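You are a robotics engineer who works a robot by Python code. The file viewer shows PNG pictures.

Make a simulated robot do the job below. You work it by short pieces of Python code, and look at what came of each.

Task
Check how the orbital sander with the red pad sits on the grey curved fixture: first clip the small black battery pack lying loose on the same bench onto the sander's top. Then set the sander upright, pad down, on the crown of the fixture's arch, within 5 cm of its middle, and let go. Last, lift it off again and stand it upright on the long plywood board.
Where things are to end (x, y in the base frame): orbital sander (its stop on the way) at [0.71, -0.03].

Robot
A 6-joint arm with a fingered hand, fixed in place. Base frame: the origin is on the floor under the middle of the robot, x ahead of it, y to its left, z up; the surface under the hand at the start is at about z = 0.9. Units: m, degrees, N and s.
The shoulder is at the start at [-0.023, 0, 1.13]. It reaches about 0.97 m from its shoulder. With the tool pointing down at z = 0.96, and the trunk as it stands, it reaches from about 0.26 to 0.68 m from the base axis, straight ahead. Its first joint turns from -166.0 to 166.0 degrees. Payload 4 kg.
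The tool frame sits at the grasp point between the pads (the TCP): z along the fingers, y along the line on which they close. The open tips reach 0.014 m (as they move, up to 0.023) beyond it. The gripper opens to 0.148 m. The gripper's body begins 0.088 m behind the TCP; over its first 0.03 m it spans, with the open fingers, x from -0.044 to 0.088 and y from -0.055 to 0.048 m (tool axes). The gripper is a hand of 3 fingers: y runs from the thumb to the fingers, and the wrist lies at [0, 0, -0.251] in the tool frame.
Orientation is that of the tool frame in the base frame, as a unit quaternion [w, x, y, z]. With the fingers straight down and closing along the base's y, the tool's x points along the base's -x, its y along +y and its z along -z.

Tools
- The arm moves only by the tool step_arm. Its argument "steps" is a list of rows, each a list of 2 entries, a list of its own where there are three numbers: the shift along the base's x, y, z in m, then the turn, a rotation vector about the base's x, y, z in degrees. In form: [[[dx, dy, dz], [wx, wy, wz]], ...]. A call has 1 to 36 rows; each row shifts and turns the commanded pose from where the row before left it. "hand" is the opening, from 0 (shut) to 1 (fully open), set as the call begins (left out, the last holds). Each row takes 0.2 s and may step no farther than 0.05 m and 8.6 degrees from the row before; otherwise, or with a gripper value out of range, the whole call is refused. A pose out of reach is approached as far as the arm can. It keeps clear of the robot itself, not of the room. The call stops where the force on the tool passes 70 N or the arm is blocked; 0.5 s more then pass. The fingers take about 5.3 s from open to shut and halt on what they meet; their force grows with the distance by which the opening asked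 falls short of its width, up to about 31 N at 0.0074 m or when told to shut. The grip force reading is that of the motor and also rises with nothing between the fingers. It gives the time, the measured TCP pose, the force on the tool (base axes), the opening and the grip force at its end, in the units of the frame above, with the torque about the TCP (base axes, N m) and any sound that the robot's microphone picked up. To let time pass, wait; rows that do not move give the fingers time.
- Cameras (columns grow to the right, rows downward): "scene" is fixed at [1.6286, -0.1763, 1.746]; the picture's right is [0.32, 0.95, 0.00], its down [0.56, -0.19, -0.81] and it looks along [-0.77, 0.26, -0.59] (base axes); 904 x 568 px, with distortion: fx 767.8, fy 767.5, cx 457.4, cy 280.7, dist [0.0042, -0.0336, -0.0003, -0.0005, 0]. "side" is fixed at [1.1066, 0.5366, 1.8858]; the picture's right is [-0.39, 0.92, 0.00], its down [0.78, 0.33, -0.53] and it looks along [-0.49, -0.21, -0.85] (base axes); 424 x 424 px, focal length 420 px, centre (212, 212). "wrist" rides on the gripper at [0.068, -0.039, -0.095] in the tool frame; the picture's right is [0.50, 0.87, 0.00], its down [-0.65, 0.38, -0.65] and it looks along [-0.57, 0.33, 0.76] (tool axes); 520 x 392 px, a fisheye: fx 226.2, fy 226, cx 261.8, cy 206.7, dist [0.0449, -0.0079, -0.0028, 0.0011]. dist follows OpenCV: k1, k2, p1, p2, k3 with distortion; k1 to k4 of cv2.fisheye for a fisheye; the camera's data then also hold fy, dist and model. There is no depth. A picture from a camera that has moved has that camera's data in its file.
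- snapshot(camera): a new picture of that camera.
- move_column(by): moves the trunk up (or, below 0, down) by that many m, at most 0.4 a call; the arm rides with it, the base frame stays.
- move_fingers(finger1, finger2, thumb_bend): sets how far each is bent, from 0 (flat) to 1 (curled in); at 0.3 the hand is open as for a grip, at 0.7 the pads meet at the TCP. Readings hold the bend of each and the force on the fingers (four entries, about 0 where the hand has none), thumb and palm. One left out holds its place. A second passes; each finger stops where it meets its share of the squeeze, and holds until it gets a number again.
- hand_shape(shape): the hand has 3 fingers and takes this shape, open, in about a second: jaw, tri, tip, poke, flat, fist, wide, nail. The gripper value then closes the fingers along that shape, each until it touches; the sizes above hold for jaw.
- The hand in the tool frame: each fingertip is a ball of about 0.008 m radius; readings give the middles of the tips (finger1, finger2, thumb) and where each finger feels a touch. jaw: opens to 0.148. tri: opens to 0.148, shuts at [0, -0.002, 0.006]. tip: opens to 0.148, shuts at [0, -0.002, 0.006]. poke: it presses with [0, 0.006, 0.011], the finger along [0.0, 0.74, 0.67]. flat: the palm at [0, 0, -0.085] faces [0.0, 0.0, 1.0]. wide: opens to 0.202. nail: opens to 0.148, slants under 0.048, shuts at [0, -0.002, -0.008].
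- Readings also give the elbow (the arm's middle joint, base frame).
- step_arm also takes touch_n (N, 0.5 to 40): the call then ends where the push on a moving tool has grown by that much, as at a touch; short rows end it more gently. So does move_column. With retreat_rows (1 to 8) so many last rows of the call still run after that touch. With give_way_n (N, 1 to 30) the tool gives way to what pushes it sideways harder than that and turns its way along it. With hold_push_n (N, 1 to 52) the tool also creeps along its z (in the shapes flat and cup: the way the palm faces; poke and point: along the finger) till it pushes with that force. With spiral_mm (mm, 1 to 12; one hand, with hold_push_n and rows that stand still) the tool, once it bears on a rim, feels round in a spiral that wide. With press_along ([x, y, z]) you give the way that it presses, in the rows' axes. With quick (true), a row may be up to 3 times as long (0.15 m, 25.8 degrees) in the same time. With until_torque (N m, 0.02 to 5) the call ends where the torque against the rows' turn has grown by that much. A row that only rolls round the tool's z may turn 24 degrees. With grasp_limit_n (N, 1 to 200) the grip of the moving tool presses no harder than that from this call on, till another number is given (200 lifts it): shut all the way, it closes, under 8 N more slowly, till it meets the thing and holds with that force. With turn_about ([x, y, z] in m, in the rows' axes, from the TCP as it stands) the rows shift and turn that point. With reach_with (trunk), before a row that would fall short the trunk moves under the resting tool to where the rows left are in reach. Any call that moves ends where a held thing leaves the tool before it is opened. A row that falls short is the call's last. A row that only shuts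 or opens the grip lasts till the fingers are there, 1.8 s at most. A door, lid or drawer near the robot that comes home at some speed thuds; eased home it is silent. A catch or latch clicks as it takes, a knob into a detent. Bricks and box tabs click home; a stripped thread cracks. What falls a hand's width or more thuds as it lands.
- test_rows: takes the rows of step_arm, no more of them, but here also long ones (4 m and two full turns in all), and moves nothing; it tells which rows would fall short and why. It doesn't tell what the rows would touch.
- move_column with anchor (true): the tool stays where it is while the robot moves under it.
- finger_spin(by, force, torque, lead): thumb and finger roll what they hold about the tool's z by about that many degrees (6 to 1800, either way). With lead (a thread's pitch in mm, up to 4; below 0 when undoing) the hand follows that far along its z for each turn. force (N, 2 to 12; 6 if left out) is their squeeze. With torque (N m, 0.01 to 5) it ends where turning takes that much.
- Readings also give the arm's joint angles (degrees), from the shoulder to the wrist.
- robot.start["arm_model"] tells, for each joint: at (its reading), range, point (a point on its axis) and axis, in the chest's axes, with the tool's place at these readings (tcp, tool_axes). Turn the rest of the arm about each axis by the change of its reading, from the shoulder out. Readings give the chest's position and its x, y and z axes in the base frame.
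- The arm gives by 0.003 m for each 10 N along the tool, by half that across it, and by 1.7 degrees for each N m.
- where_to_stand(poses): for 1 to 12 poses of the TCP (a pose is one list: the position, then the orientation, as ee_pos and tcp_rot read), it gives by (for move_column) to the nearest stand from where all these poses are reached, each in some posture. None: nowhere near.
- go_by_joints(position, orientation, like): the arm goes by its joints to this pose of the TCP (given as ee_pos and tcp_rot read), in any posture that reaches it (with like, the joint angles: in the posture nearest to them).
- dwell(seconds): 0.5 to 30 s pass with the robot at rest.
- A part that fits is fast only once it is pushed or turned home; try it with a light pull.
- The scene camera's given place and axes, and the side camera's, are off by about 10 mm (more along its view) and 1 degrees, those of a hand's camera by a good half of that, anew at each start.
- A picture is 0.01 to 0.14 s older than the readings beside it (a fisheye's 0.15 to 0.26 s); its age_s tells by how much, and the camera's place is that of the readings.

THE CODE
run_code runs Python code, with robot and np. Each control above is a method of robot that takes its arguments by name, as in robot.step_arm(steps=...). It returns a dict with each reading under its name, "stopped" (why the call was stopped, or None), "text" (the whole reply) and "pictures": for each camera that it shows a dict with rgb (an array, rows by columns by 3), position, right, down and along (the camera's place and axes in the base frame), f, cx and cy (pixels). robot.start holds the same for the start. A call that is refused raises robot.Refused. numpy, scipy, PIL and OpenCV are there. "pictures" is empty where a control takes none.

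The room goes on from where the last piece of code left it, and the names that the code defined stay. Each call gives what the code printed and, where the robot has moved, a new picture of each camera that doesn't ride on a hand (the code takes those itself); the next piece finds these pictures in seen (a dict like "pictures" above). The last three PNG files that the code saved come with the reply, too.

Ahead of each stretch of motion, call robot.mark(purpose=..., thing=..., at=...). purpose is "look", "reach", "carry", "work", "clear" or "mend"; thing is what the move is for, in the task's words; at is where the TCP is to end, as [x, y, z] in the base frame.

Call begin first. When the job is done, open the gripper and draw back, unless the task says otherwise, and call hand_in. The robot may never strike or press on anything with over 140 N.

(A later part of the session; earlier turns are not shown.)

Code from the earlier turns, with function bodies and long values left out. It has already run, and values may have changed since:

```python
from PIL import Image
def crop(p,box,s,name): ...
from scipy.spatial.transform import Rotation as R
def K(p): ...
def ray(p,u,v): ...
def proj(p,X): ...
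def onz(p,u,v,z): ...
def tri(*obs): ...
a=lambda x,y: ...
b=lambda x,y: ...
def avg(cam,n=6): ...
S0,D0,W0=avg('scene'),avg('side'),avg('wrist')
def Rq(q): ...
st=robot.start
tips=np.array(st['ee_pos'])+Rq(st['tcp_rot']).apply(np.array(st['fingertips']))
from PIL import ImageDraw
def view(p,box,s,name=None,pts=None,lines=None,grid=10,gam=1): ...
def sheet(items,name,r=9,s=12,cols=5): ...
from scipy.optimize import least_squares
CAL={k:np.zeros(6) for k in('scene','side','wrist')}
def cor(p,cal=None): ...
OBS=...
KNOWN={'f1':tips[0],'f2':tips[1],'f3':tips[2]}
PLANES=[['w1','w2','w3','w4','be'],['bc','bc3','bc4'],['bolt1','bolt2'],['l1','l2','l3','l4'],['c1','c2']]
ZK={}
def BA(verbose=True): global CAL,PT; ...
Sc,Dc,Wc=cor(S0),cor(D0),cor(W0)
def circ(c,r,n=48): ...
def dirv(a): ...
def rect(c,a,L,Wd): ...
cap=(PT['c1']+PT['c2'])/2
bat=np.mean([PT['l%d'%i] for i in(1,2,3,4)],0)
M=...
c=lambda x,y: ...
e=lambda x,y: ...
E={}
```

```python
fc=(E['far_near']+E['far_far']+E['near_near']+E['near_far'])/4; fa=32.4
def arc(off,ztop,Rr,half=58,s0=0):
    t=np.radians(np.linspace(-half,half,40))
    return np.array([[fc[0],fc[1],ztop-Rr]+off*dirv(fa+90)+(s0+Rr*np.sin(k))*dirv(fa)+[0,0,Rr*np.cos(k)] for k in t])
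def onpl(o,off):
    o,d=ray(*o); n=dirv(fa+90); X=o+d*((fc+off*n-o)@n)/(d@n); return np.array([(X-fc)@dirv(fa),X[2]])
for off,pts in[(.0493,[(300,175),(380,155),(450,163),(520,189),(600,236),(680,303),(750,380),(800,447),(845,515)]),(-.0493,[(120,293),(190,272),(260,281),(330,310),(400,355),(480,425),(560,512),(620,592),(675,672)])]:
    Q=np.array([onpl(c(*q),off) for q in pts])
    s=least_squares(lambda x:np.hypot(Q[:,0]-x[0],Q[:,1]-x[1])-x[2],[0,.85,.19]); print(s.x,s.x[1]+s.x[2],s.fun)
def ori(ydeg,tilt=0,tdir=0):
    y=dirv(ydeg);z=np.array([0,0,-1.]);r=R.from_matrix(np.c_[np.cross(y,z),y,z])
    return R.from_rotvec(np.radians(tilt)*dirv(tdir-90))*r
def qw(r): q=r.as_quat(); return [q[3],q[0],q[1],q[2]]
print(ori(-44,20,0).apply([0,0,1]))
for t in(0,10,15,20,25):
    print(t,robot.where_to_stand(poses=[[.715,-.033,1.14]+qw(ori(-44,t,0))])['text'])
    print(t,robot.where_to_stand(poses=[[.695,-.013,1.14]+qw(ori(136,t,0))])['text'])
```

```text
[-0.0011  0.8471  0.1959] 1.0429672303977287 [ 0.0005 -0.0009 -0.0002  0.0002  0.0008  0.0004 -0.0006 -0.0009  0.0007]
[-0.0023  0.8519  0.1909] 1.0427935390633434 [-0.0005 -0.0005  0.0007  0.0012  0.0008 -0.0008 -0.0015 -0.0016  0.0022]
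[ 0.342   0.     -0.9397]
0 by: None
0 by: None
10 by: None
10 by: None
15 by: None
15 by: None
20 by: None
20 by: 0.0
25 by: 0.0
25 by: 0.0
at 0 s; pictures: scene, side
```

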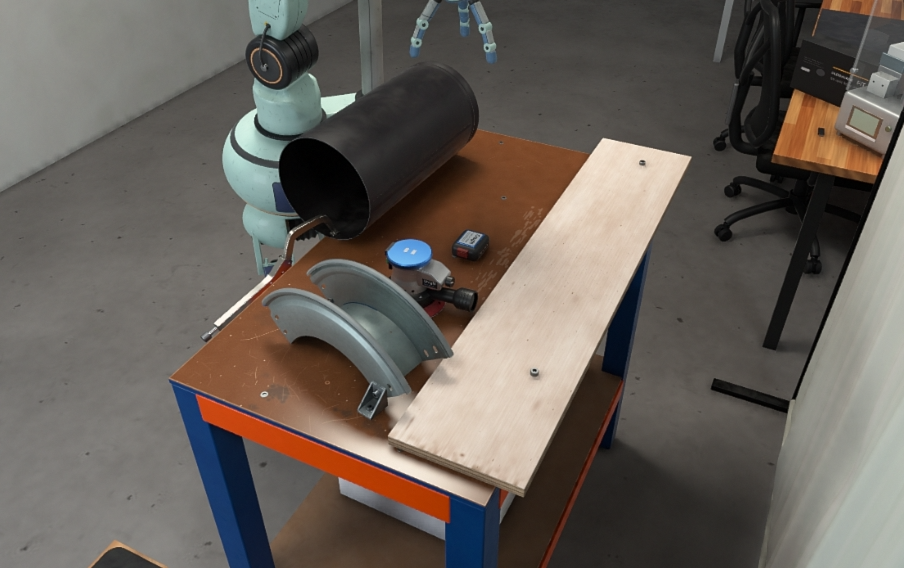

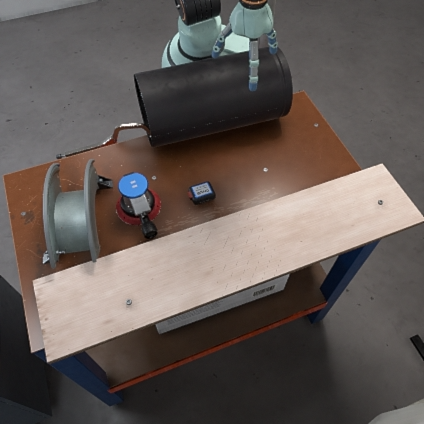

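```python
am=st['arm_model']; CH=np.array(st['chest axes']).T; CP=np.array(st['chest position'])
def fk(q):
    Rm=np.eye(3);t=np.zeros(3);pts=[]
    for i in range(7):
        ax=np.array(am['axis'][i]);p=np.array(am['point'][i]); pts.append(Rm@p+t)
        if not ax.any(): continue
        r=R.from_rotvec(ax/np.linalg.norm(ax)*np.radians(q[i]-am['at'][i])).as_matrix()
        t=t+Rm@(p-r@p);Rm=Rm@r
    return CP+CH@(Rm@am['tcp']+t),CH@Rm@np.array(am['tool_axes']).T,CP+np.array(pts)@CH.T
def ik(p,r,q0):
    lo,hi=np.array(am['range']).T; lo[2]=-1e-3;hi[2]=1e-3
    def f(q):
        a,b,_=fk(q); return np.r_[a-p,.2*(R.from_matrix(b)*r.inv()).as_rotvec()]
    s=least_squares(f,q0,bounds=(lo,hi)); return s.x,np.abs(s.fun).max()
def tube(c0,c1,r):
    u=(c1-c0)/np.linalg.norm(c1-c0);v=np.cross(u,[0,0,1]);t=np.linspace(0,2*np.pi,40)
    return [cc+r*np.outer(np.cos(t),v)+r*np.outer(np.sin(t),[0,0,1]) for cc in(c0,c1)]
def ft(x):
    r=x[2];c0=np.array([x[0],x[1],.9+r]);u=dirv(x[3]);res=[]
    for p,uu,vv in[(Sc,279,165),(Sc,305,137),(Sc,345,157),(Sc,370,208),(Sc,345,240),(Sc,296,211),(Dc,137,73),(Dc,153,146),(Dc,136,100)]:
        o,d=ray(p,uu,vv);C=tube(c0,c0+u,r)[0];t=np.linspace(0,2*np.pi,2000);C=c0+r*np.outer(np.cos(t),np.cross(u,[0,0,1]))+r*np.outer(np.sin(t),[0,0,1])
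        res.append(np.linalg.norm(np.cross(C-o,d),axis=1).min())
    return res
s=least_squares(ft,[.4,0,.1,140],x_scale=[.01,.01,.01,2],diff_step=1e-3);print(s.x,s.fun)
T0=np.array([s.x[0],s.x[1],.9+s.x[2]]);T1=T0+.39*dirv(s.x[3]);TR=s.x[2]
view(S0,(200,0,700,450),2,'a.png',lines=[proj(Sc,m) for m in tube(T0,T1,TR)+[arc(.0493,1.043,.194),arc(-.0493,1.043,.194)]],grid=50)
view(D0,(0,0,424,300),3,'b.png',lines=[proj(Dc,m) for m in tube(T0,T1,TR)+[arc(.0493,1.043,.194),arc(-.0493,1.043,.194)]],grid=50)
for n,p,r in[('bat',[.498,.248,.93],ori(-44)),('over cap',[.599,.1016,1.06],ori(-44)),('over cap',[.599,.1016,1.09],ori(-44)),('grip',[.605,.085,.98],ori(-44,30,46)),
  ('fix32',[.708,-.04,1.145],ori(-58,30,32)),('fix15',[.705,-.04,1.145],ori(-75,30,15)),('fix0',[.70,-.04,1.145],ori(-90,25,0)),('fix15/25',[.705,-.04,1.145],ori(-75,25,15)),('board',[.66,.34,1.02],ori(-60,30,30))]:
    q,er=ik(np.array(p),r,[-10,40,0,60,0,60,50]);print(n,q.round(1),round(er,4),fk(q)[2][[3,5]].round(3).tolist())
```

```text
[  0.3604   0.003    0.1068 131.3747] [0.0014 0.0002 0.0015 0.0006 0.0008 0.0022 0.0058 0.0002 0.0063]
bat [-25.9  37.3   0.   85.8  -4.2  50.4  72.4] 0.0 [[0.241, 0.112, 1.372], [0.498, 0.248, 1.181]]
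over cap [-9.7 36.9  0.  62.2 -1.3 73.7 54. ] 0.0 [[0.262, 0.043, 1.371], [0.599, 0.102, 1.311]]
over cap [-9.8 36.   0.  58.7 -1.3 78.  54. ] 0.0 [[0.258, 0.042, 1.375], [0.599, 0.102, 1.341]]
grip [ 0.5 30.5  0.  94.4 41.6 33.2 11. ] 0.0 [[0.237, -0.002, 1.401], [0.518, -0.005, 1.197]]
fix32 [10.2 36.5  0.  54.4 24.  60.8 40.2] 0.0 [[0.26, -0.045, 1.373], [0.602, -0.106, 1.362]]
fix15 [ 7.2 31.7  0.  62.9 15.1 50.9 61.4] 0.0 [[0.241, -0.029, 1.396], [0.584, -0.072, 1.362]]
fix0 [ 3.9 33.   0.  58.9  2.5 55.9 85.3] 0.0 [[0.248, -0.016, 1.39], [0.594, -0.04, 1.372]]
fix15/25 [ 6.5 35.3  0.  54.7 11.2 59.6 65. ] 0.0 [[0.257, -0.028, 1.378], [0.603, -0.067, 1.372]]
board [-26.5  42.5   0.   65.4  -1.7  35.7  86.6] 0.0 [[0.258, 0.125, 1.345], [0.551, 0.277, 1.237]]
at 0 s; pictures: a.png, b.png
```

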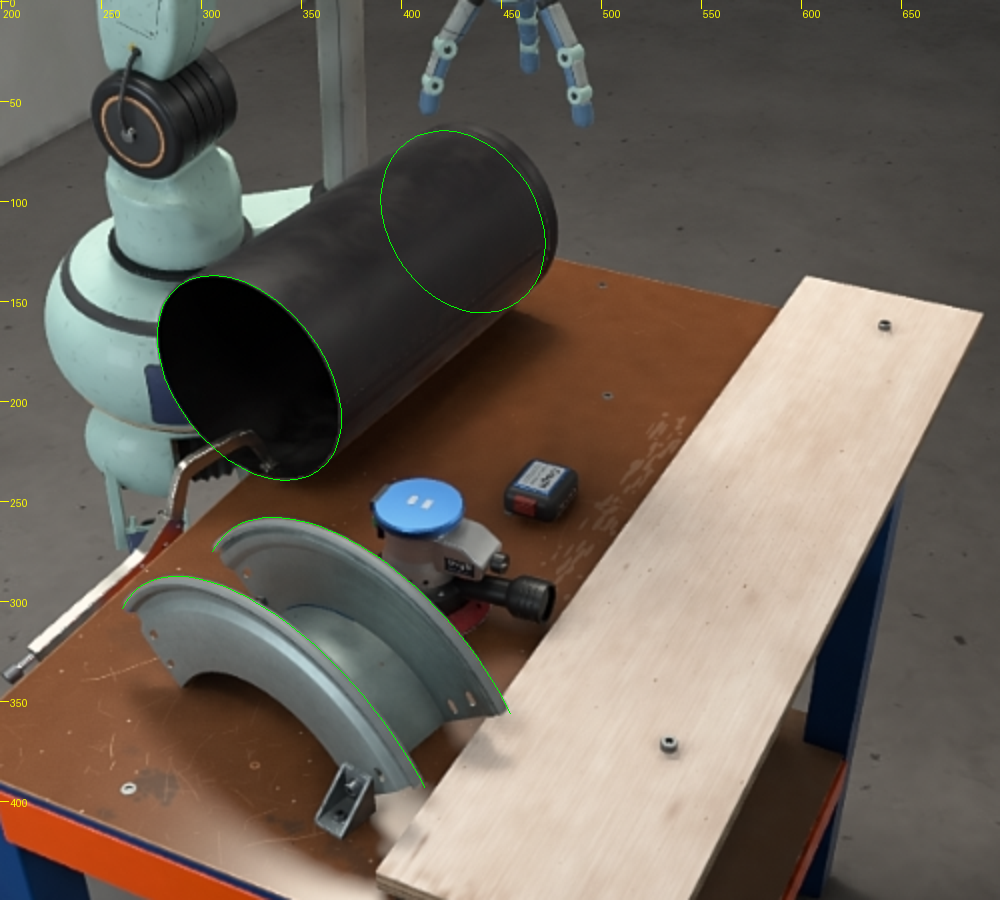

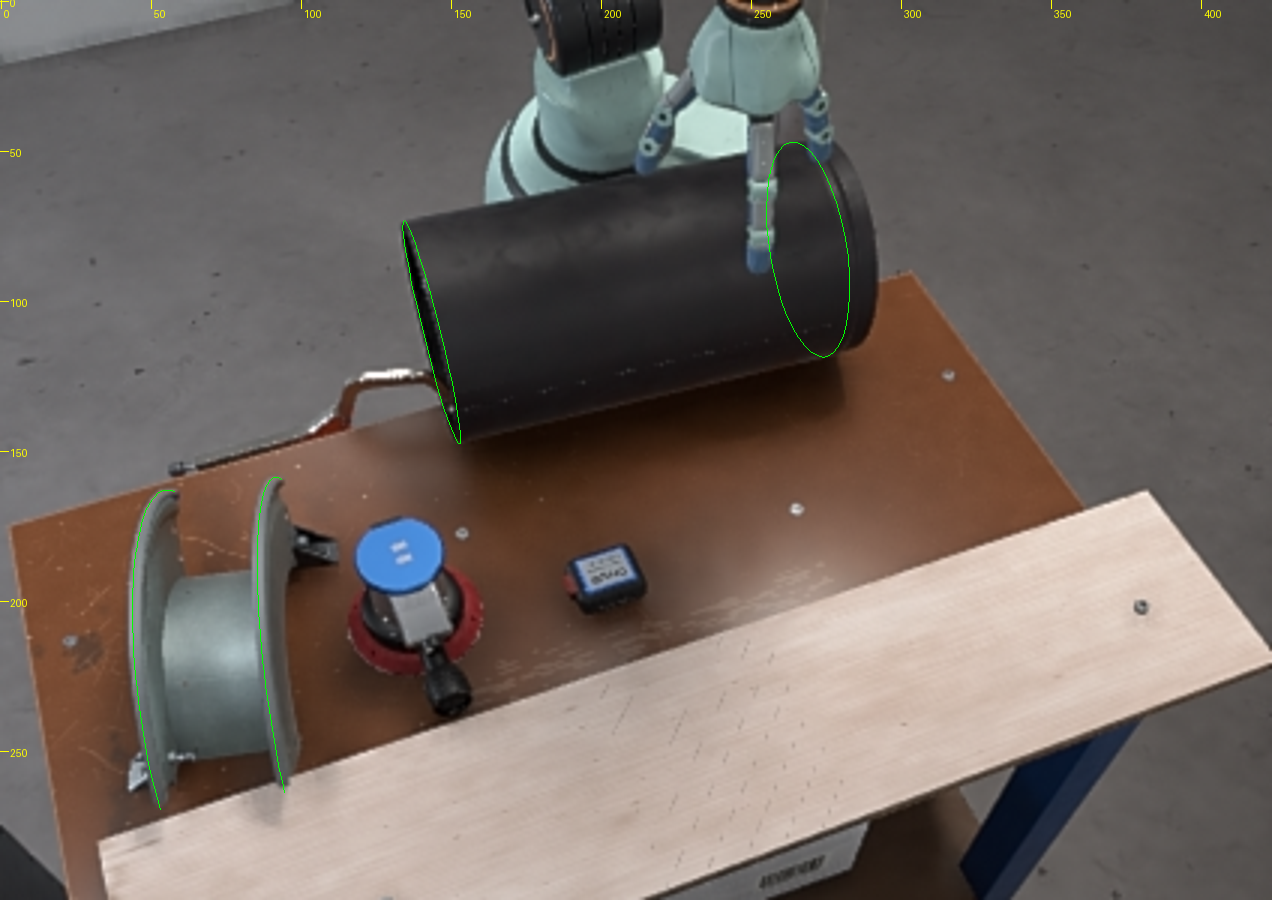

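```python
cur_p=np.array(st['ee_pos']);cur_r=Rq(st['tcp_rot'])
def rows_of(poses,p=None,r=None):
    p=cur_p if p is None else p; r=cur_r if r is None else r; out=[]
    for pp,rr in poses:
        pp=np.array(pp,float); out.append([(pp-p).tolist(),np.degrees((rr*r.inv()).as_rotvec()).tolist()]);p,r=pp,rr
    return out
plan=[([.498,.248,1.02],ori(-44)),([.498,.248,.93],ori(-44)),([.599,.1016,1.07],ori(-44)),([.599,.1016,1.03],ori(-44)),([.605,.085,.98],ori(-44,30,46)),([.605,.085,1.15],ori(-44,30,46)),([.705,-.04,1.15],ori(-75,30,15)),([.705,-.04,1.12],ori(-75,30,15)),([.708,-.04,1.12],ori(-58,30,32)),([.708,-.04,1.15],ori(-58,30,32)),([.705,-.04,1.15],ori(-75,25,15)),([.66,.34,1.03],ori(-60,30,30)),([.66,.34,.99],ori(-60,30,30))]
print(robot.test_rows(steps=rows_of(plan))['text'])
for t in(15,20,25):
    q,er=ik(np.array([.715,-.033,1.14]),ori(-44,t,0),[-10,40,0,60,0,60,50]);print(t,q,er)
# finger joints in the tool frame from the start pictures
Rt=Rq(st['tcp_rot'])
for n,o in[('th_d',[(Sc,417,42.3),(Dc,215.4,48.6),(Wc,102.7,135)]),('th_m',[(Sc,423.3,24.4),(Dc,220.4,38.3),(Wc,84.2,191.5)])]:
    X,r=tri(*o);print(n,Rt.inv().apply(X-cur_p),r)
```

```text
every row is in reach
fingertips at the last pose, as now bent (base frame): [[0.736, 0.336, 1.02], [0.63, 0.275, 0.949], [0.622, 0.412, 0.985]]
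15 [ 2.9698 46.1404  0.     33.1254  1.138  77.2574 41.0566] 0.004101404047387575
20 [ 3.0522 41.1032  0.     43.5071  1.4982 67.9309 40.7505] 0.000590225504384144
25 [ 3.145  36.1667  0.     53.96    1.9791 57.5935 40.299 ] 1.6841117513473094e-05
th_d [ 0.0013 -0.0788 -0.0099] [np.float64(0.004050428193938124), np.float64(0.002517984891110647), np.float64(0.002893305190658928)]
th_m [-0.0006 -0.0665 -0.0418] [np.float64(0.003996089318908734), np.float64(0.0019511114120026771), np.float64(0.0028679300170826494)]
at 0 s; pictures: scene, side
```

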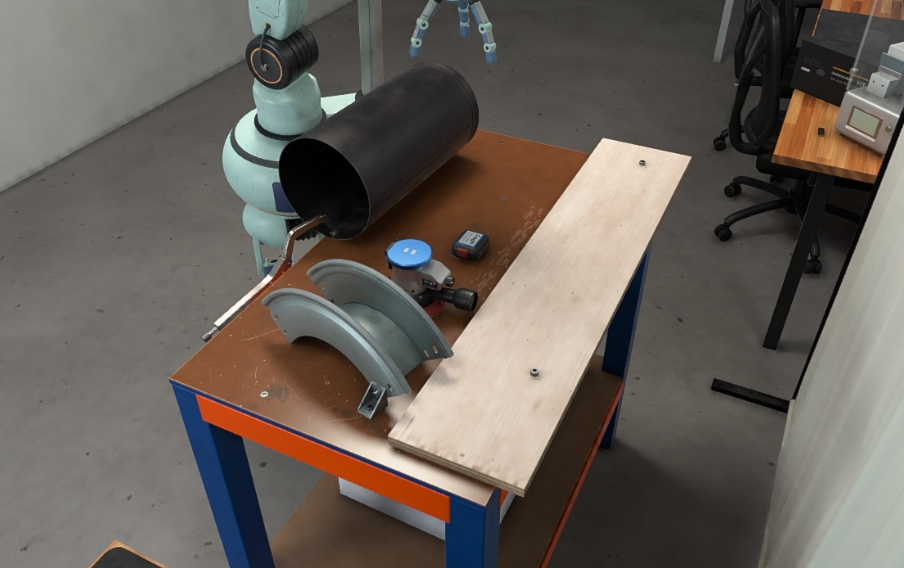

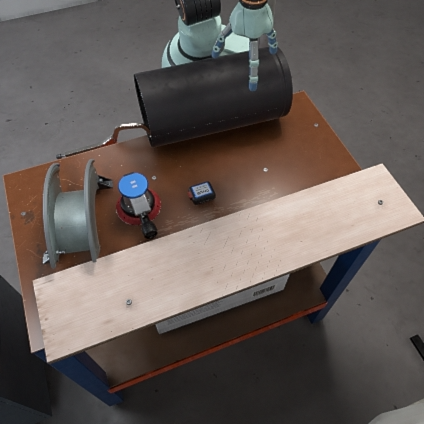

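```python
from math import comb
def path(ctrl,r1=None,n=None,vmax=.04,wmax=8,rs=(0,1)):
    r1=cur_r if r1 is None else r1
    C=np.array([cur_p]+[np.array(x,float) for x in ctrl]);m=len(C)-1
    t=np.linspace(0,1,400);B=sum(np.outer(comb(m,i)*t**i*(1-t)**(m-i),C[i]) for i in range(m+1))
    L=np.r_[0,np.cumsum(np.linalg.norm(np.diff(B,axis=0),axis=1))]+t*1e-9
    w=(r1*cur_r.inv()).as_rotvec()
    for N in([n] if n else range(2,37)):
        v=np.minimum(1,np.minimum(np.arange(1,N+1),np.arange(N,0,-1))/3.);s=np.cumsum(v)/v.sum()
        poses=[(np.array([np.interp(k*L[-1],L,B[:,j]) for j in range(3)]),R.from_rotvec(w*np.clip((k-rs[0])/(rs[1]-rs[0]),0,1))*cur_r) for k in s]
        rw=rows_of(poses)
        if max(np.linalg.norm(x[0]) for x in rw)<=vmax and max(np.linalg.norm(x[1]) for x in rw)<=wmax: break
    return poses
def go(poses,**kw):
    global cur_p,cur_r,last
    last=robot.step_arm(steps=rows_of(poses),**kw)
    if last['stopped'] or 'hold_push_n' in kw: cur_p,cur_r=np.array(last['ee_pos']),Rq(last['tcp_rot'])
    else: cur_p,cur_r=np.array(poses[-1][0],float),poses[-1][1]
    print(len(poses),'rows; stopped:',last['stopped']);print(last['text']);return last
def snap(cam,n=4):
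    p=avg(cam,n);p['cam']=cam;return p
robot.mark(purpose='reach',thing='battery pack',at=[.498,.248,.93])
go(path([[.498,.248,1.17],[.498,.248,1.0]],ori(-44),wmax=8.4),hand=.6)
W1,S1,D1=snap('wrist'),snap('scene'),snap('side');r1=last
def tipsw(r): return np.array(r['ee_pos'])+Rq(r['tcp_rot']).apply(np.array(r['fingertips']))
view(W1,(0,0,520,392),2,'a.png',pts=proj(cor(W1),[PT[k] for k in('l1','l2','l3','l4','w1','w4','c1','c2','w3')]+list(tipsw(last))),grid=20,gam=.7)
view(S1,(420,150,520,270),8,'b.png',pts=proj(cor(S1),tipsw(last)))
```

```text
18 rows; stopped: None
clock: 4.0
ee_pos: [0.4981, 0.2488, 0.9985]
tcp_rot: [0.001, 0.922, 0.388, -0.003]
wrist_force: [0.0, 0.2, -0.2]
moment: [-0.01, -0.02, 0.02]
opening: 0.0881
grip_force: 0.2
shape: jaw
bend: [0.46, 0.46, 0.46]
finger forces: [0.1, 0.0, 0.0, 0.0, 0.1, 0.1]
fingertips: [[0.0448, 0.0259, 0.0056], [-0.0444, 0.0264, 0.0056], [-0.0008, -0.0518, 0.0064]]
joint angles: [-26.4, 32.3, 0.0, 82.7, -3.9, 58.8, 72.6]
elbow: [0.2207, 0.1041, 1.3953]
joints allow a turn about the tool's z of: [100.0, -240.0]
trunk travel left (down, up): [-0.279, 0.038]
chest position: [-0.0528, -0.0005, 1.1326]
chest axes: [[0.9918, 0.0, -0.1276], [0.0, 1.0, 0.0], [0.1276, 0.0, 0.9918]]
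at 4 s; pictures: scene, side, a.png, b.png
```

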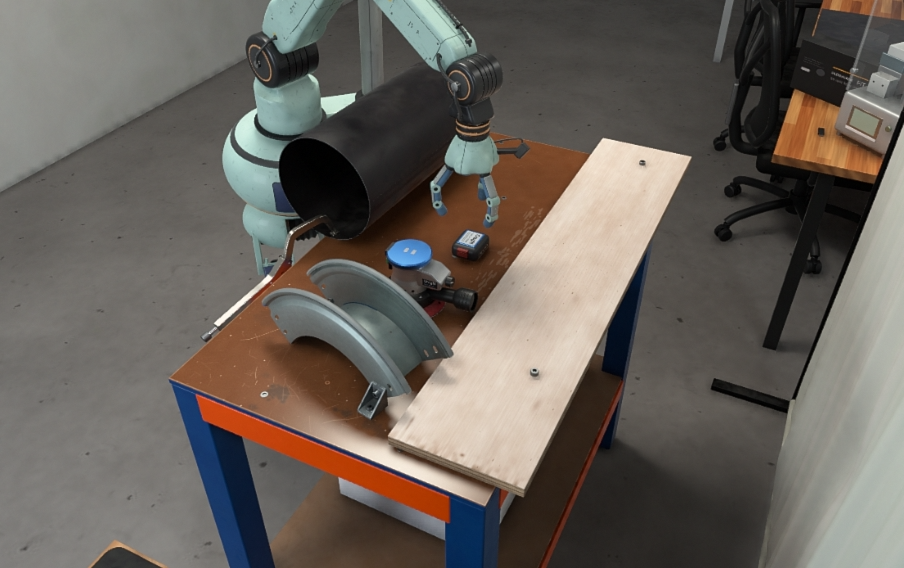

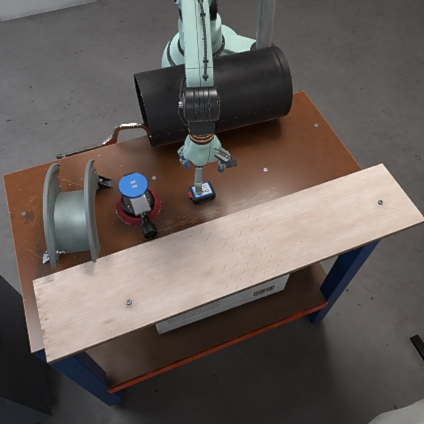

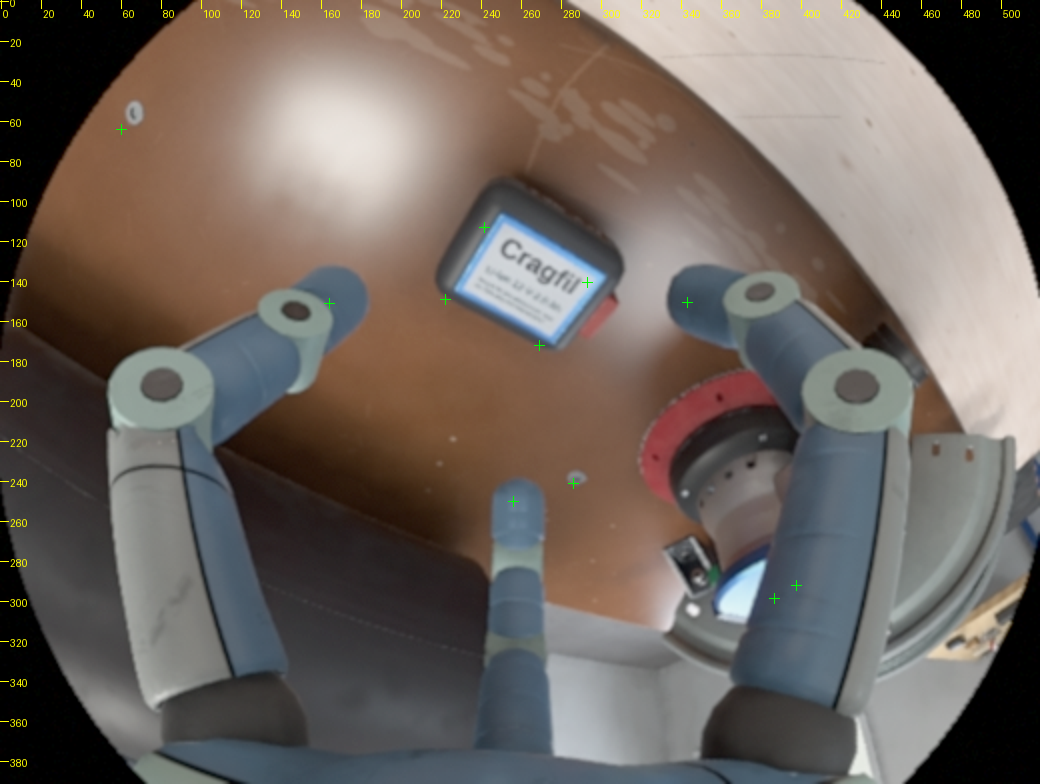

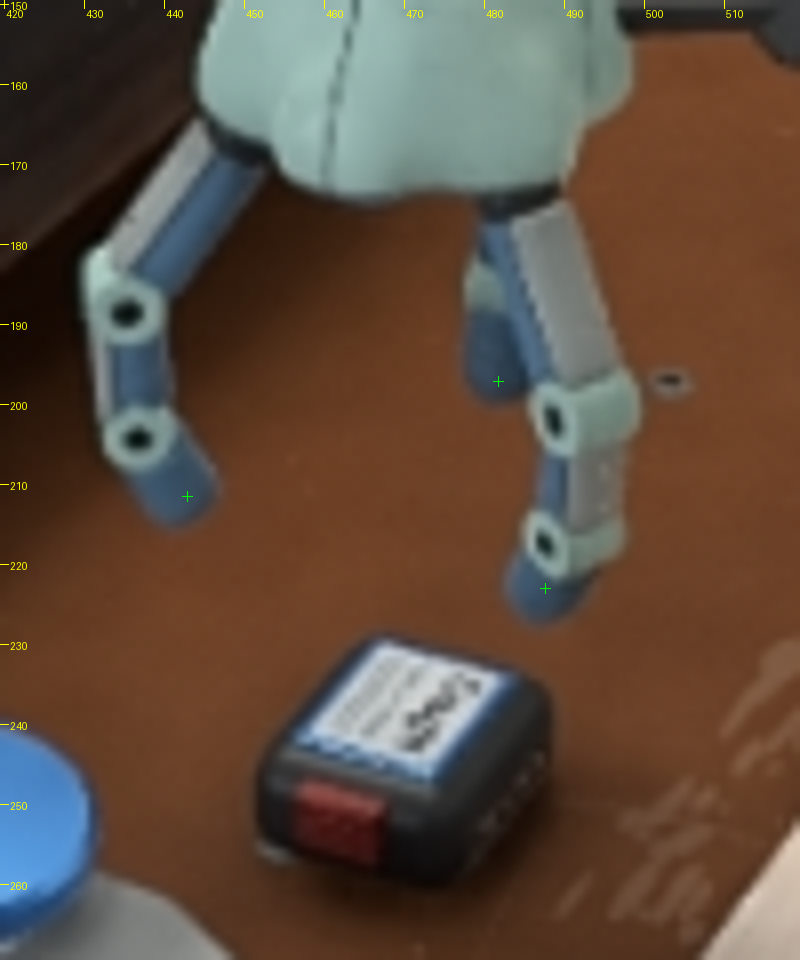

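```python
view(W1,(205,78,320,185),9,'a.png',gam=.7)
view(W1,(275,175,400,325),7,'b.png',gam=.7)
sheet([('w1',W1,66.8,56),('w4',W1,287.5,238.5),('t',W1,166,149.5),('f1',W1,350.5,149),('f2',W1,258.3,251)],'c.png',r=24,s=7,cols=3)
```

```text
at 4 s; pictures: a.png, b.png, c.png
```

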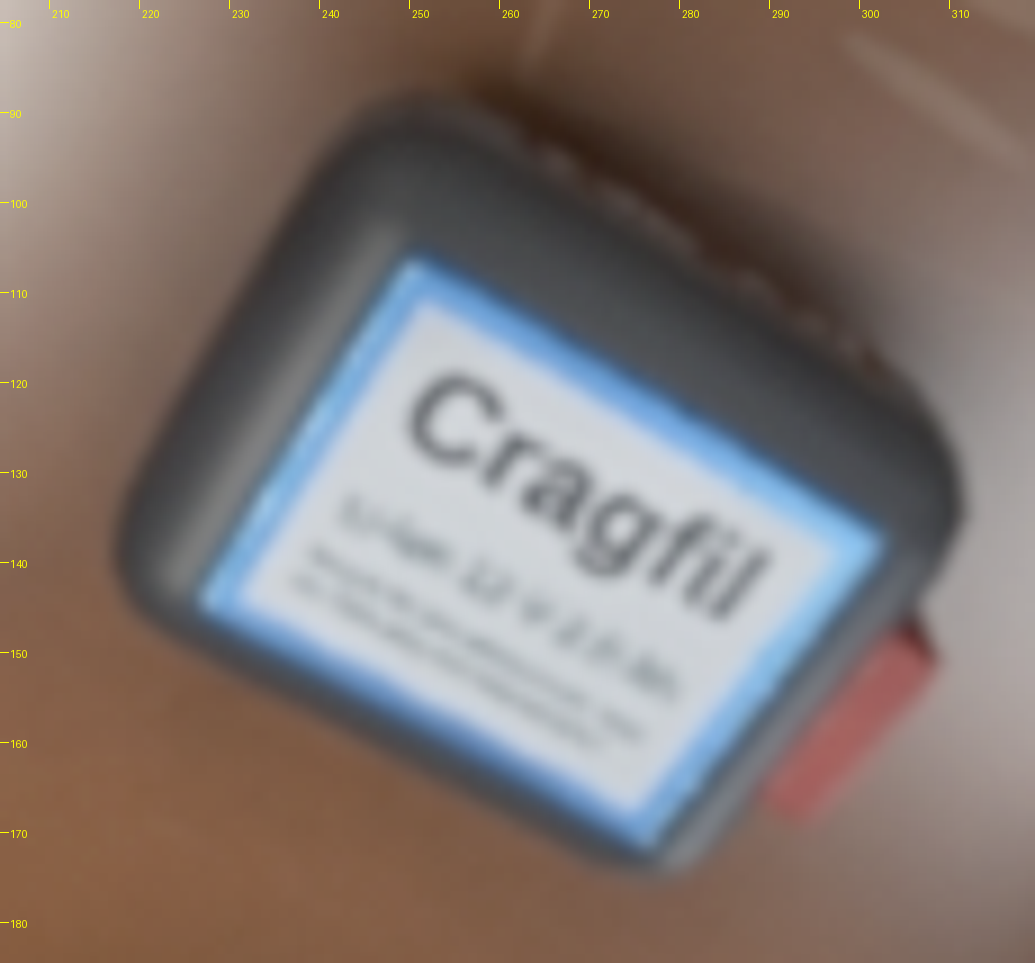

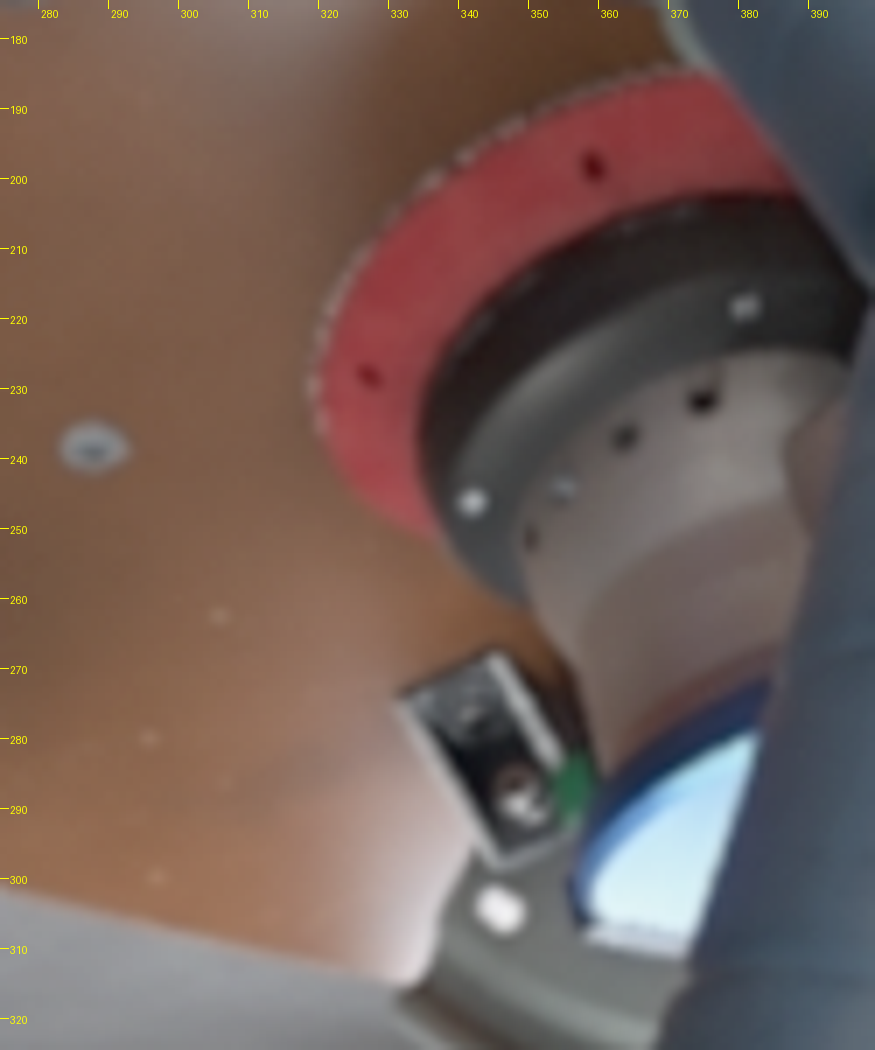

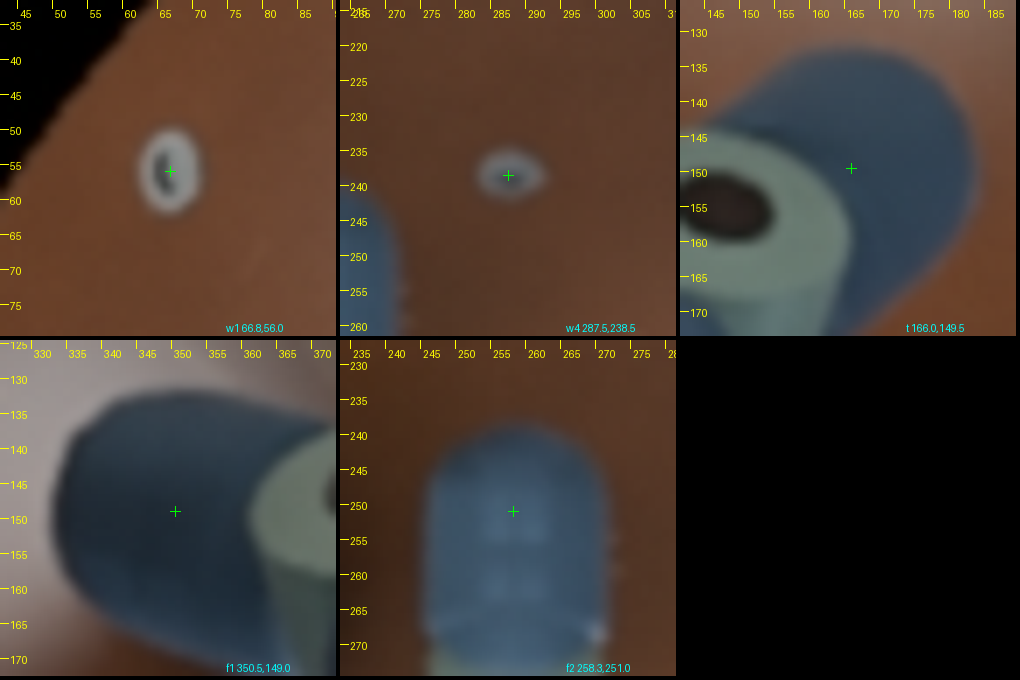

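```python
def centre(p,cs):
    d=[ray(p,*x)[1] for x in cs]; m=np.cross(np.cross(d[0],d[2]),np.cross(d[1],d[3])); m*=np.sign(m@d[0])
    return proj(p,p['position']+m/np.linalg.norm(m))[0]
lab={id(p):[(o[2],o[3]) for o in OBS if o[1] is p and o[0] in('l1','l2','l3','l4')] for p in(S0,D0,W0)}
OBS=[o for o in OBS if o[0] not in('l1','l2','l3','l4')];PLANES=[x for x in PLANES if 'l1' not in x]
L1=[(230.3,144),(251.3,110.3),(297.8,138.7),(274.7,168.7)]
for p in(S0,D0,W0): OBS.append(('lc',p,*centre(p,lab[id(p)]),.5))
OBS+=[('lc',W1,*centre(W1,L1),.4),('w1',W1,66.8,56,.4),('w4',W1,287.9,238.4,.4),
('g1',W1,350.5,149,1.2),('g2',W1,258.3,251.3,1),('g3',W1,166,149.7,1.2),('g1',S1,487.1,222.8,.5),('g2',S1,441.8,211,.5),('g3',S1,481.7,195.8,.5),
('h1',W1,359.3,198.2,.4),('h1',D0,157.3,205.7,.4),('h2',W1,327.3,228.2,.4),('h2',W0,139.5,147.6,.4),('s1',W1,342,246.2,.4),('s1',W0,130.3,156.1,.4),('s2',W1,381,218.3,.4),('s2',W0,141.2,177,.4),('s2',D0,148.1,198.9,.5)]
def tipsym(r):
    rr=np.linalg.norm(np.array(r['fingertips'])[:,:2],axis=1).mean()
    return np.array(r['ee_pos'])+Rq(r['tcp_rot']).apply([[rr*.866,rr*.5,.006],[-rr*.866,rr*.5,.006],[0,-rr,.006]])
for i in range(3): KNOWN['g%d'%(i+1)]=tipsym(r1)[i];KNOWN['f%d'%(i+1)]=tipsym(st)[i]
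BA()
Q=np.array([onz(cor(W1),*x,PT['lc'][2]) for x in L1]);print(Q)
def yaw(Q):
    u=Q[2]+Q[3]-Q[0]-Q[1];v=Q[1]+Q[2]-Q[0]-Q[3]
    return np.degrees(np.arctan2(u[1],u[0])),np.degrees(np.arctan2(v[1],v[0]))-90,np.linalg.norm(u)/2,np.linalg.norm(v)/2
print(yaw(Q))
for p,r in((W0,st),(W1,r1)):
    Ri=Rq(r['tcp_rot']).inv();print(Ri.apply(p['position']-r['ee_pos']),Ri.apply(p['along']))
```

```text
cost 77.43697373630106
scene [ 0.0034 -0.0105 -0.0134] [-1.6831  0.6424  0.1663]
side [-0.0029 -0.0006 -0.0087] [-0.2625  0.3318 -0.54  ]
wrist [0.0015 0.0017 0.0044] [ 0.0006  0.0576 -0.2573]
bc [0.1894 0.6957 0.9164] [0.003  0.0018 0.0017]
bc3 [ 0.9124 -0.0259  0.9164] [0.0018 0.0016 0.0017]
bc4 [1.0604 0.1219 0.9165] [0.0018 0.0018 0.0017]
be [ 0.6691 -0.3179  0.897 ] [0.002  0.002  0.0012]
bolt1 [0.8657 0.2221 0.9244] [0.0014 0.0013 0.0015]
bolt2 [0.3343 0.718  0.9245] [0.0024 0.0016 0.0017]
c1 [0.5971 0.0961 1.0019] [0.0013 0.0009 0.0011]
c2 [0.607  0.1065 1.0017] [0.0013 0.0009 0.0011]
h1 [0.5865 0.1518 0.9087] [0.0008 0.0015 0.0017]
h2 [0.5479 0.1148 0.9106] [0.0007 0.0014 0.0016]
lc [0.5022 0.2485 0.9307] [0.0005 0.0005 0.0011]
s1 [0.5602 0.1067 0.9348] [0.0008 0.0015 0.0014]
s2 [0.6029 0.1417 0.9353] [0.001  0.0014 0.0015]
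w1 [0.3398 0.384  0.8963] [0.0009 0.0006 0.0012]
w2 [ 0.7532 -0.1806  0.8973] [0.0016 0.0015 0.0012]
w3 [0.0998 0.4723 0.897 ] [0.0013 0.0011 0.0012]
w4 [0.4982 0.0941 0.8977] [0.0007 0.001  0.0011]
res w1 scene [0.2781 1.0726]
res w1 side [-0.2371  0.7545]
res w1 wrist [0.0874 0.6393]
res w4 wrist [ 0.0501 -0.6627]
res w1 wrist [-2.0726  1.7911]
res g1 wrist [-4.814   0.4845]
res g2 wrist [-1.1607 -2.1229]
res s2 side [1.7861 4.1942]
[[0.4766 0.2524 0.9307]
 [0.4996 0.2745 0.9307]
 [0.5283 0.2444 0.9307]
 [0.5052 0.2218 0.9307]]
(np.float64(-46.68289423626954), np.float64(-45.933787615506574), np.float64(0.04174416638558292), np.float64(0.03207997653489108))
[ 0.0662 -0.039  -0.0948] [-0.5671  0.3259  0.7564]
[ 0.0679 -0.038  -0.0954] [-0.5658  0.3291  0.7561]
at 4 s; pictures: none, as the robot has not moved
```

```python
OBS=[o for o in OBS if not(o[0]=='s2' and o[1] is D0)]
CAL={k:np.r_[v[:6],0,0,0] for k,v in CAL.items()};DP={}
def cor(p,cal=None,dp=None):
    c=(cal or CAL)[p['cam']].copy(); c[:6]+=(DP if dp is None else dp).get(id(p),0)
    M=np.stack([p['right'],p['down'],p['along']],1);U,_,Vt=np.linalg.svd(M);M=U@Vt
    q=dict(p); q['position']=p['position']+M@c[:3]
    q['right'],q['down'],q['along']=(M@R.from_rotvec(c[3:6]).as_matrix()).T
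    q['f']=p['f']*(1+c[6]);q['fy']=p.get('fy',p['f'])*(1+c[6]);q['cx']=p['cx']+c[7]*100;q['cy']=p['cy']+c[8]*100
    return q
def BA(show=None,sf=.004):
    global CAL,PT,DP
    names=sorted({o[0] for o in OBS});cams=['scene','side','wrist'];ws=sorted({id(o[1]) for o in OBS if o[1]['cam']=='wrist'})
    X0=[KNOWN[n] if n in KNOWN else tri(*[(cor(o[1]),o[2],o[3]) for o in OBS if o[0]==n])[0] for n in names];k0=27+6*len(ws)
    def un(x): return {k:x[9*i:9*i+9] for i,k in enumerate(cams)},{w:x[27+6*i:33+6*i] for i,w in enumerate(ws)},{n:x[k0+3*i:k0+3+3*i] for i,n in enumerate(names)}
    def f(x):
        cal,dp,pt=un(x); r=[]; cc={}
        for n,p,u,v,s in OBS:
            if id(p) not in cc: cc[id(p)]=cor(p,cal,dp)
            r+=list((proj(cc[id(p)],pt[n])[0]-[u,v])/s)
        for k in cams:
            w=.55 if k=='wrist' else 1
            r+=list(cal[k][:3]/(np.array([.007,.007,.012])*w))+list(cal[k][3:6]/(np.radians(.7)*w))+list(cal[k][6:]/[sf,.01,.01])
        for w in ws: r+=list(dp[w][:3]/.0008)+list(dp[w][3:]/np.radians(.15))
        for n in KNOWN: r+=list((pt[n]-KNOWN[n])/.001)
        for pl in PLANES:
            z=np.array([pt[n][2] for n in pl]); r+=list((z-z.mean())/.0007)
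        for n,(z,s) in ZK.items(): r.append((pt[n][2]-z)/s)
        return np.array(r)
    s=least_squares(f,np.r_[np.concatenate([CAL[k] for k in cams]),np.zeros(6*len(ws)),np.concatenate(X0)],x_scale=.01,loss='soft_l1',f_scale=2,max_nfev=25)
    CAL,DP,PT=un(s.x);sd=np.sqrt(np.diag(np.linalg.inv(s.jac.T@s.jac)))
    print('cost',s.cost)
    for k in cams: print(k,CAL[k][:3],np.degrees(CAL[k][3:6]),CAL[k][6:])
    for w in ws: print('dp',DP[w][:3],np.degrees(DP[w][3:]))
    for i,n in enumerate(names):
        if show is None or n in show: print(n,PT[n],sd[k0+3*i:k0+3+3*i],PT[n]-KNOWN[n] if n in KNOWN else '')
    for i,o in enumerate(OBS):
        e=s.fun[2*i:2*i+2]
        if np.abs(e).max()>2: print('res',o[0],o[1]['cam'],e*o[4])
BA()
Q=np.array([onz(cor(W1),*x,PT['lc'][2]) for x in L1]);print(yaw(Q))
```

```text
cost 28.976879391905598
scene [ 0.0032 -0.0075 -0.0083] [-1.5202  0.6256  0.267 ] [-0.001  -0.0003 -0.0025]
side [-0.0054  0.0018 -0.0059] [-0.0806  0.4371 -0.4969] [-0.0013 -0.0004 -0.0021]
wrist [0.0019 0.0012 0.0043] [-0.0275  0.0411 -0.4792] [-0.0029  0.0026 -0.0031]
dp [-0.0007  0.0004 -0.0003] [-0.0319  0.0115 -0.7033]
dp [ 0.0008 -0.0003  0.0003] [ 0.0277 -0.0052  0.3059]
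bc [0.1883 0.6956 0.9165] [0.0033 0.0022 0.0018] 
bc3 [ 0.911  -0.026   0.9165] [0.0022 0.002  0.0018] 
bc4 [1.0589 0.1211 0.9165] [0.0023 0.0022 0.0018] 
be [ 0.6677 -0.3171  0.8979] [0.0024 0.0023 0.0013] 
bolt1 [0.8649 0.2212 0.9246] [0.0018 0.0016 0.0016] 
bolt2 [0.3338 0.7174 0.9247] [0.0027 0.002  0.0017] 
c1 [0.5967 0.096  1.0022] [0.0015 0.001  0.0012] 
c2 [0.6066 0.1064 1.002 ] [0.0015 0.001  0.0012] 
f1 [0.2403 0.3266 1.2298] [0.0008 0.0007 0.0008] [ 0.      0.     -0.0003]
f2 [0.3825 0.3271 1.23  ] [0.0008 0.0007 0.0007] [ 0.0005  0.0002 -0.0001]
f3 [0.3116 0.2035 1.2298] [0.0007 0.0007 0.0007] [ 0.0002 -0.0004 -0.0003]
g1 [0.5495 0.263  0.9918] [0.0009 0.0007 0.0008] [ 0.0016  0.0002 -0.0004]
g2 [0.4857 0.1973 0.9931] [0.0007 0.0008 0.0008] [ 0.0005 -0.0014  0.0003]
g3 [0.46   0.285  0.9932] [0.0009 0.0007 0.0009] [-0.0011  0.0001  0.0007]
h1 [0.5865 0.1525 0.9078] [0.001  0.0015 0.0017] 
h2 [0.5483 0.1138 0.9089] [0.0011 0.0015 0.0017] 
lc [0.5009 0.2486 0.9306] [0.0007 0.0007 0.0012] 
s1 [0.5612 0.1053 0.933 ] [0.0011 0.0016 0.0016] 
s2 [0.6043 0.1413 0.9328] [0.0013 0.0016 0.0017] 
w1 [0.3379 0.3835 0.8978] [0.0011 0.0009 0.0011] 
w2 [ 0.7523 -0.1801  0.8982] [0.002  0.0019 0.0013] 
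w3 [0.0991 0.4726 0.898 ] [0.0019 0.0015 0.0013] 
w4 [0.4978 0.0941 0.8983] [0.0009 0.001  0.0012] 
(np.float64(-45.82398673531203), np.float64(-45.173194256269696), np.float64(0.04188580777544692), np.float64(0.03235106029634159))
at 4 s; pictures: none, as the robot has not moved
```

```python
robot.mark(purpose='reach',thing='battery pack',at=[.4992,.2495,.9225])
go(path([[.4992,.2495,.9225]],ori(-44.8),vmax=.02),hand=.52)
go([(cur_p,cur_r)]*2,hand=.32)
W2,S2=snap('wrist'),snap('scene');r2=last
view(W2,(0,0,520,392),2,'a.png',pts=proj(cor(W2),[PT[k] for k in('lc','w1','w4','h1','h2','s1','s2')]+list(tipsw(last))),grid=20,gam=.7)
view(S2,(420,180,520,280),8,'b.png',pts=proj(cor(S2),tipsw(last)))
```

```text
6 rows; stopped: None
clock: 5.6
ee_pos: [0.4992, 0.2491, 0.9221]
tcp_rot: [-0.002, 0.923, 0.385, 0.0]
wrist_force: [-0.6, -0.3, -0.5]
moment: [0.0, -0.02, -0.01]
opening: 0.0764
grip_force: 0.1
shape: jaw
bend: [0.49, 0.49, 0.49]
finger forces: [0.0, 0.1, 0.1, 0.0, 0.0, 0.0]
fingertips: [[0.0403, 0.0231, 0.0056], [-0.0407, 0.0228, 0.0057], [-0.0002, -0.047, 0.0057]]
joint angles: [-25.8, 38.4, 0.0, 85.4, -3.8, 49.7, 72.8]
elbow: [0.2436, 0.1147, 1.3695]
joints allow a turn about the tool's z of: [100.0, -240.0]
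trunk travel left (down, up): [-0.279, 0.038]
chest position: [-0.0529, -0.0005, 1.1326]
chest axes: [[0.9918, 0.0, -0.1276], [0.0, 1.0, 0.0], [0.1276, 0.0, 0.9918]]
2 rows; stopped: None
clock: 6.9
ee_pos: [0.4994, 0.2492, 0.9217]
tcp_rot: [-0.003, 0.923, 0.385, -0.001]
wrist_force: [-0.7, -0.2, 0.6]
mean force: [-0.05, 0.06, 0.22]
moment: [0.06, 0.0, -0.01]
opening: 0.0582
grip_force: 31.4
shape: jaw
bend: [0.54, 0.54, 0.55]
finger forces: [24.7, 24.8, 0.0, 0.1, 26.8, 0.0]
fingertips: [[0.0329, 0.0179, 0.006], [-0.0333, 0.0178, 0.0047], [0.0001, -0.0343, 0.0048]]
touch: [[0.0281, 0.0184, 0.0057], [-0.0283, 0.0174, 0.0046], [0.0005, -0.0297, 0.0054]]
joint angles: [-25.8, 38.4, 0.0, 85.4, -3.8, 49.6, 72.8]
elbow: [0.2437, 0.1157, 1.3687]
joints allow a turn about the tool's z of: [100.0, -240.0]
trunk travel left (down, up): [-0.279, 0.038]
chest position: [-0.0527, -0.0004, 1.1326]
chest axes: [[0.9918, 0.0, -0.1277], [0.0, 1.0, -0.0001], [0.1277, 0.0001, 0.9918]]
at 7 s; pictures: scene, side, a.png, b.png
```

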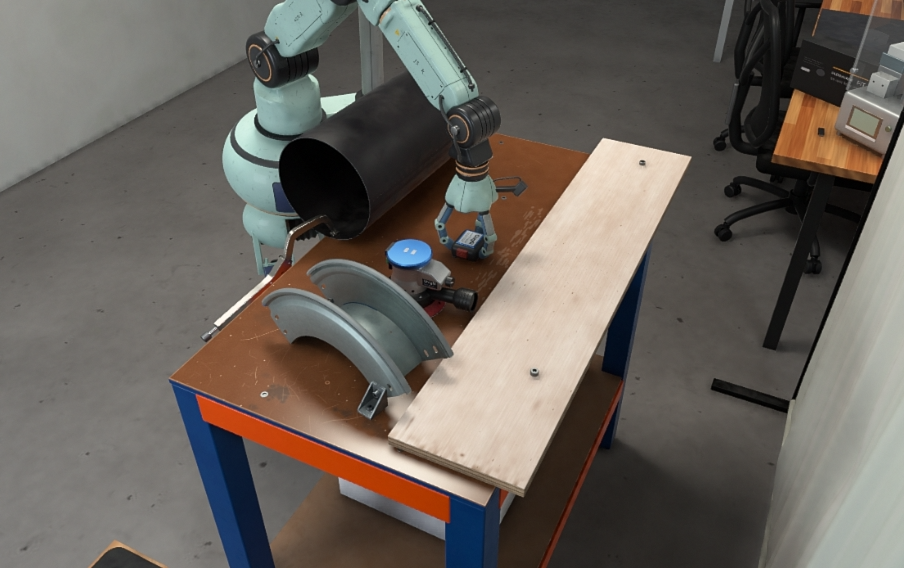

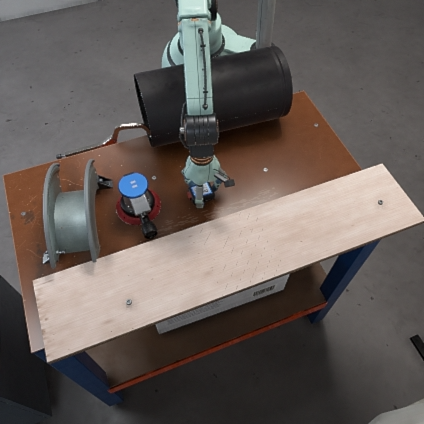

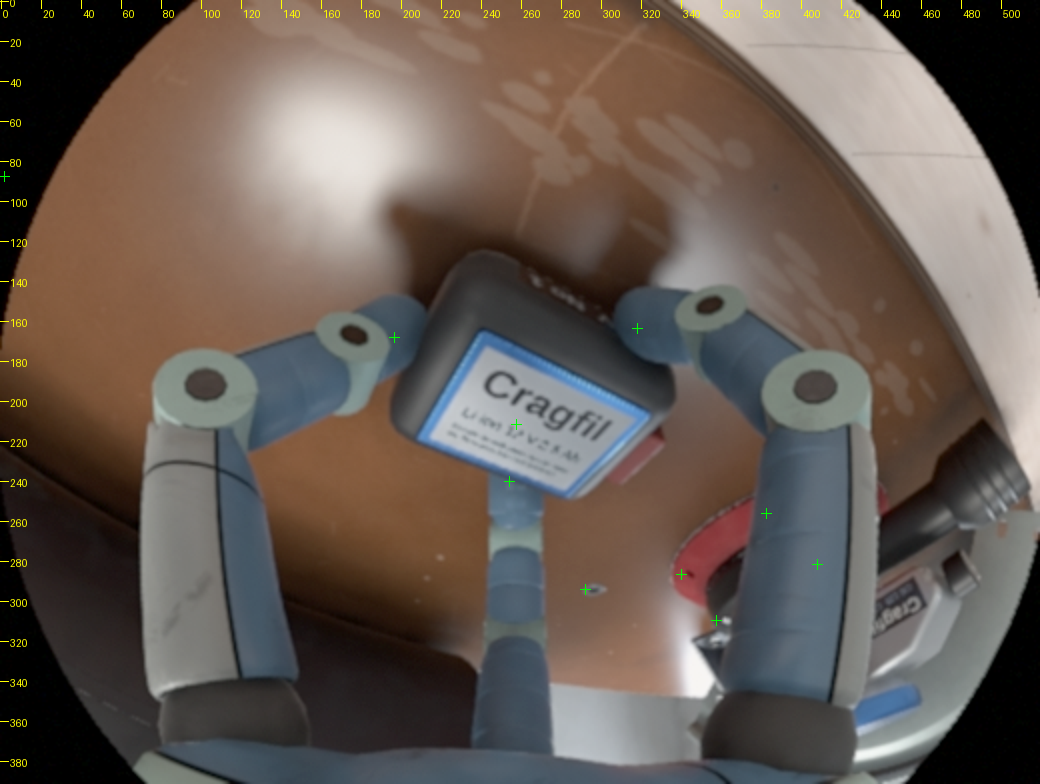

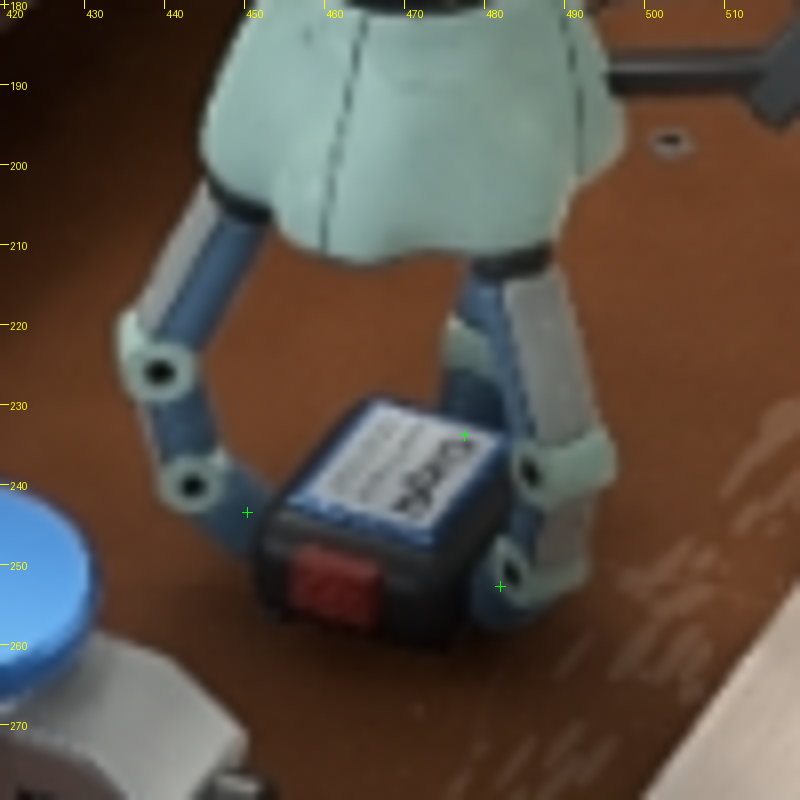

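```python
robot.mark(purpose='carry',thing='battery pack',at=[.600,.103,1.026])
go(path([[.4992,.2495,1.06],[.52,.22,1.085],[.585,.125,1.085],[.600,.103,1.058]],ori(-44.4),vmax=.035))
W3,S3,D3=snap('wrist'),snap('scene'),snap('side');r3=last
cap=(PT['c1']+PT['c2'])/2
view(W3,(150,40,400,260),4,'a.png',pts=proj(cor(W3),[PT[k] for k in('c1','c2','w4','h1','h2','s1','s2')]),lines=[proj(cor(W3),circ(cap-[0,0,.004],.039))],grid=10,gam=.7)
view(S3,(370,180,460,280),9,'b.png',pts=proj(cor(S3),tipsw(last)))
view(W3,(0,0,520,392),2,'c.png',pts=proj(cor(W3),[PT[k] for k in('w1','w2','w4','bolt1')]),grid=20)
```

```text
11 rows; stopped: stopped in row 6: the held thing left the tool; the commanded pose is now the measured one
clock: 8.4
ee_pos: [0.5207, 0.2196, 1.0503]
tcp_rot: [0.0, 0.923, 0.385, -0.001]
wrist_force: [-0.2, -0.4, -0.4]
moment: [-0.01, 0.01, 0.03]
opening: 0.0869
grip_force: 0.0
shape: jaw
bend: [0.58, 0.58, 0.38]
finger forces: [0.0, 0.1, 0.1, 0.1, 0.0, 0.0]
fingertips: [[0.0256, 0.0151, 0.0065], [-0.0258, 0.0139, 0.006], [-0.0005, -0.0315, 0.0054]]
joint angles: [-22.9, 30.2, 0.0, 76.8, -3.1, 66.3, 68.8]
elbow: [0.219, 0.0841, 1.404]
joints allow a turn about the tool's z of: [100.0, -240.0]
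trunk travel left (down, up): [-0.279, 0.038]
chest position: [-0.0528, -0.0007, 1.1326]
chest axes: [[0.9918, 0.0001, -0.1276], [0.0, 1.0, 0.0002], [0.1276, -0.0002, 0.9918]]
stopped in row 6: the held thing left the tool; the commanded pose is now the measured one
at 9 s; pictures: scene, side, a.png, b.png, c.png
```

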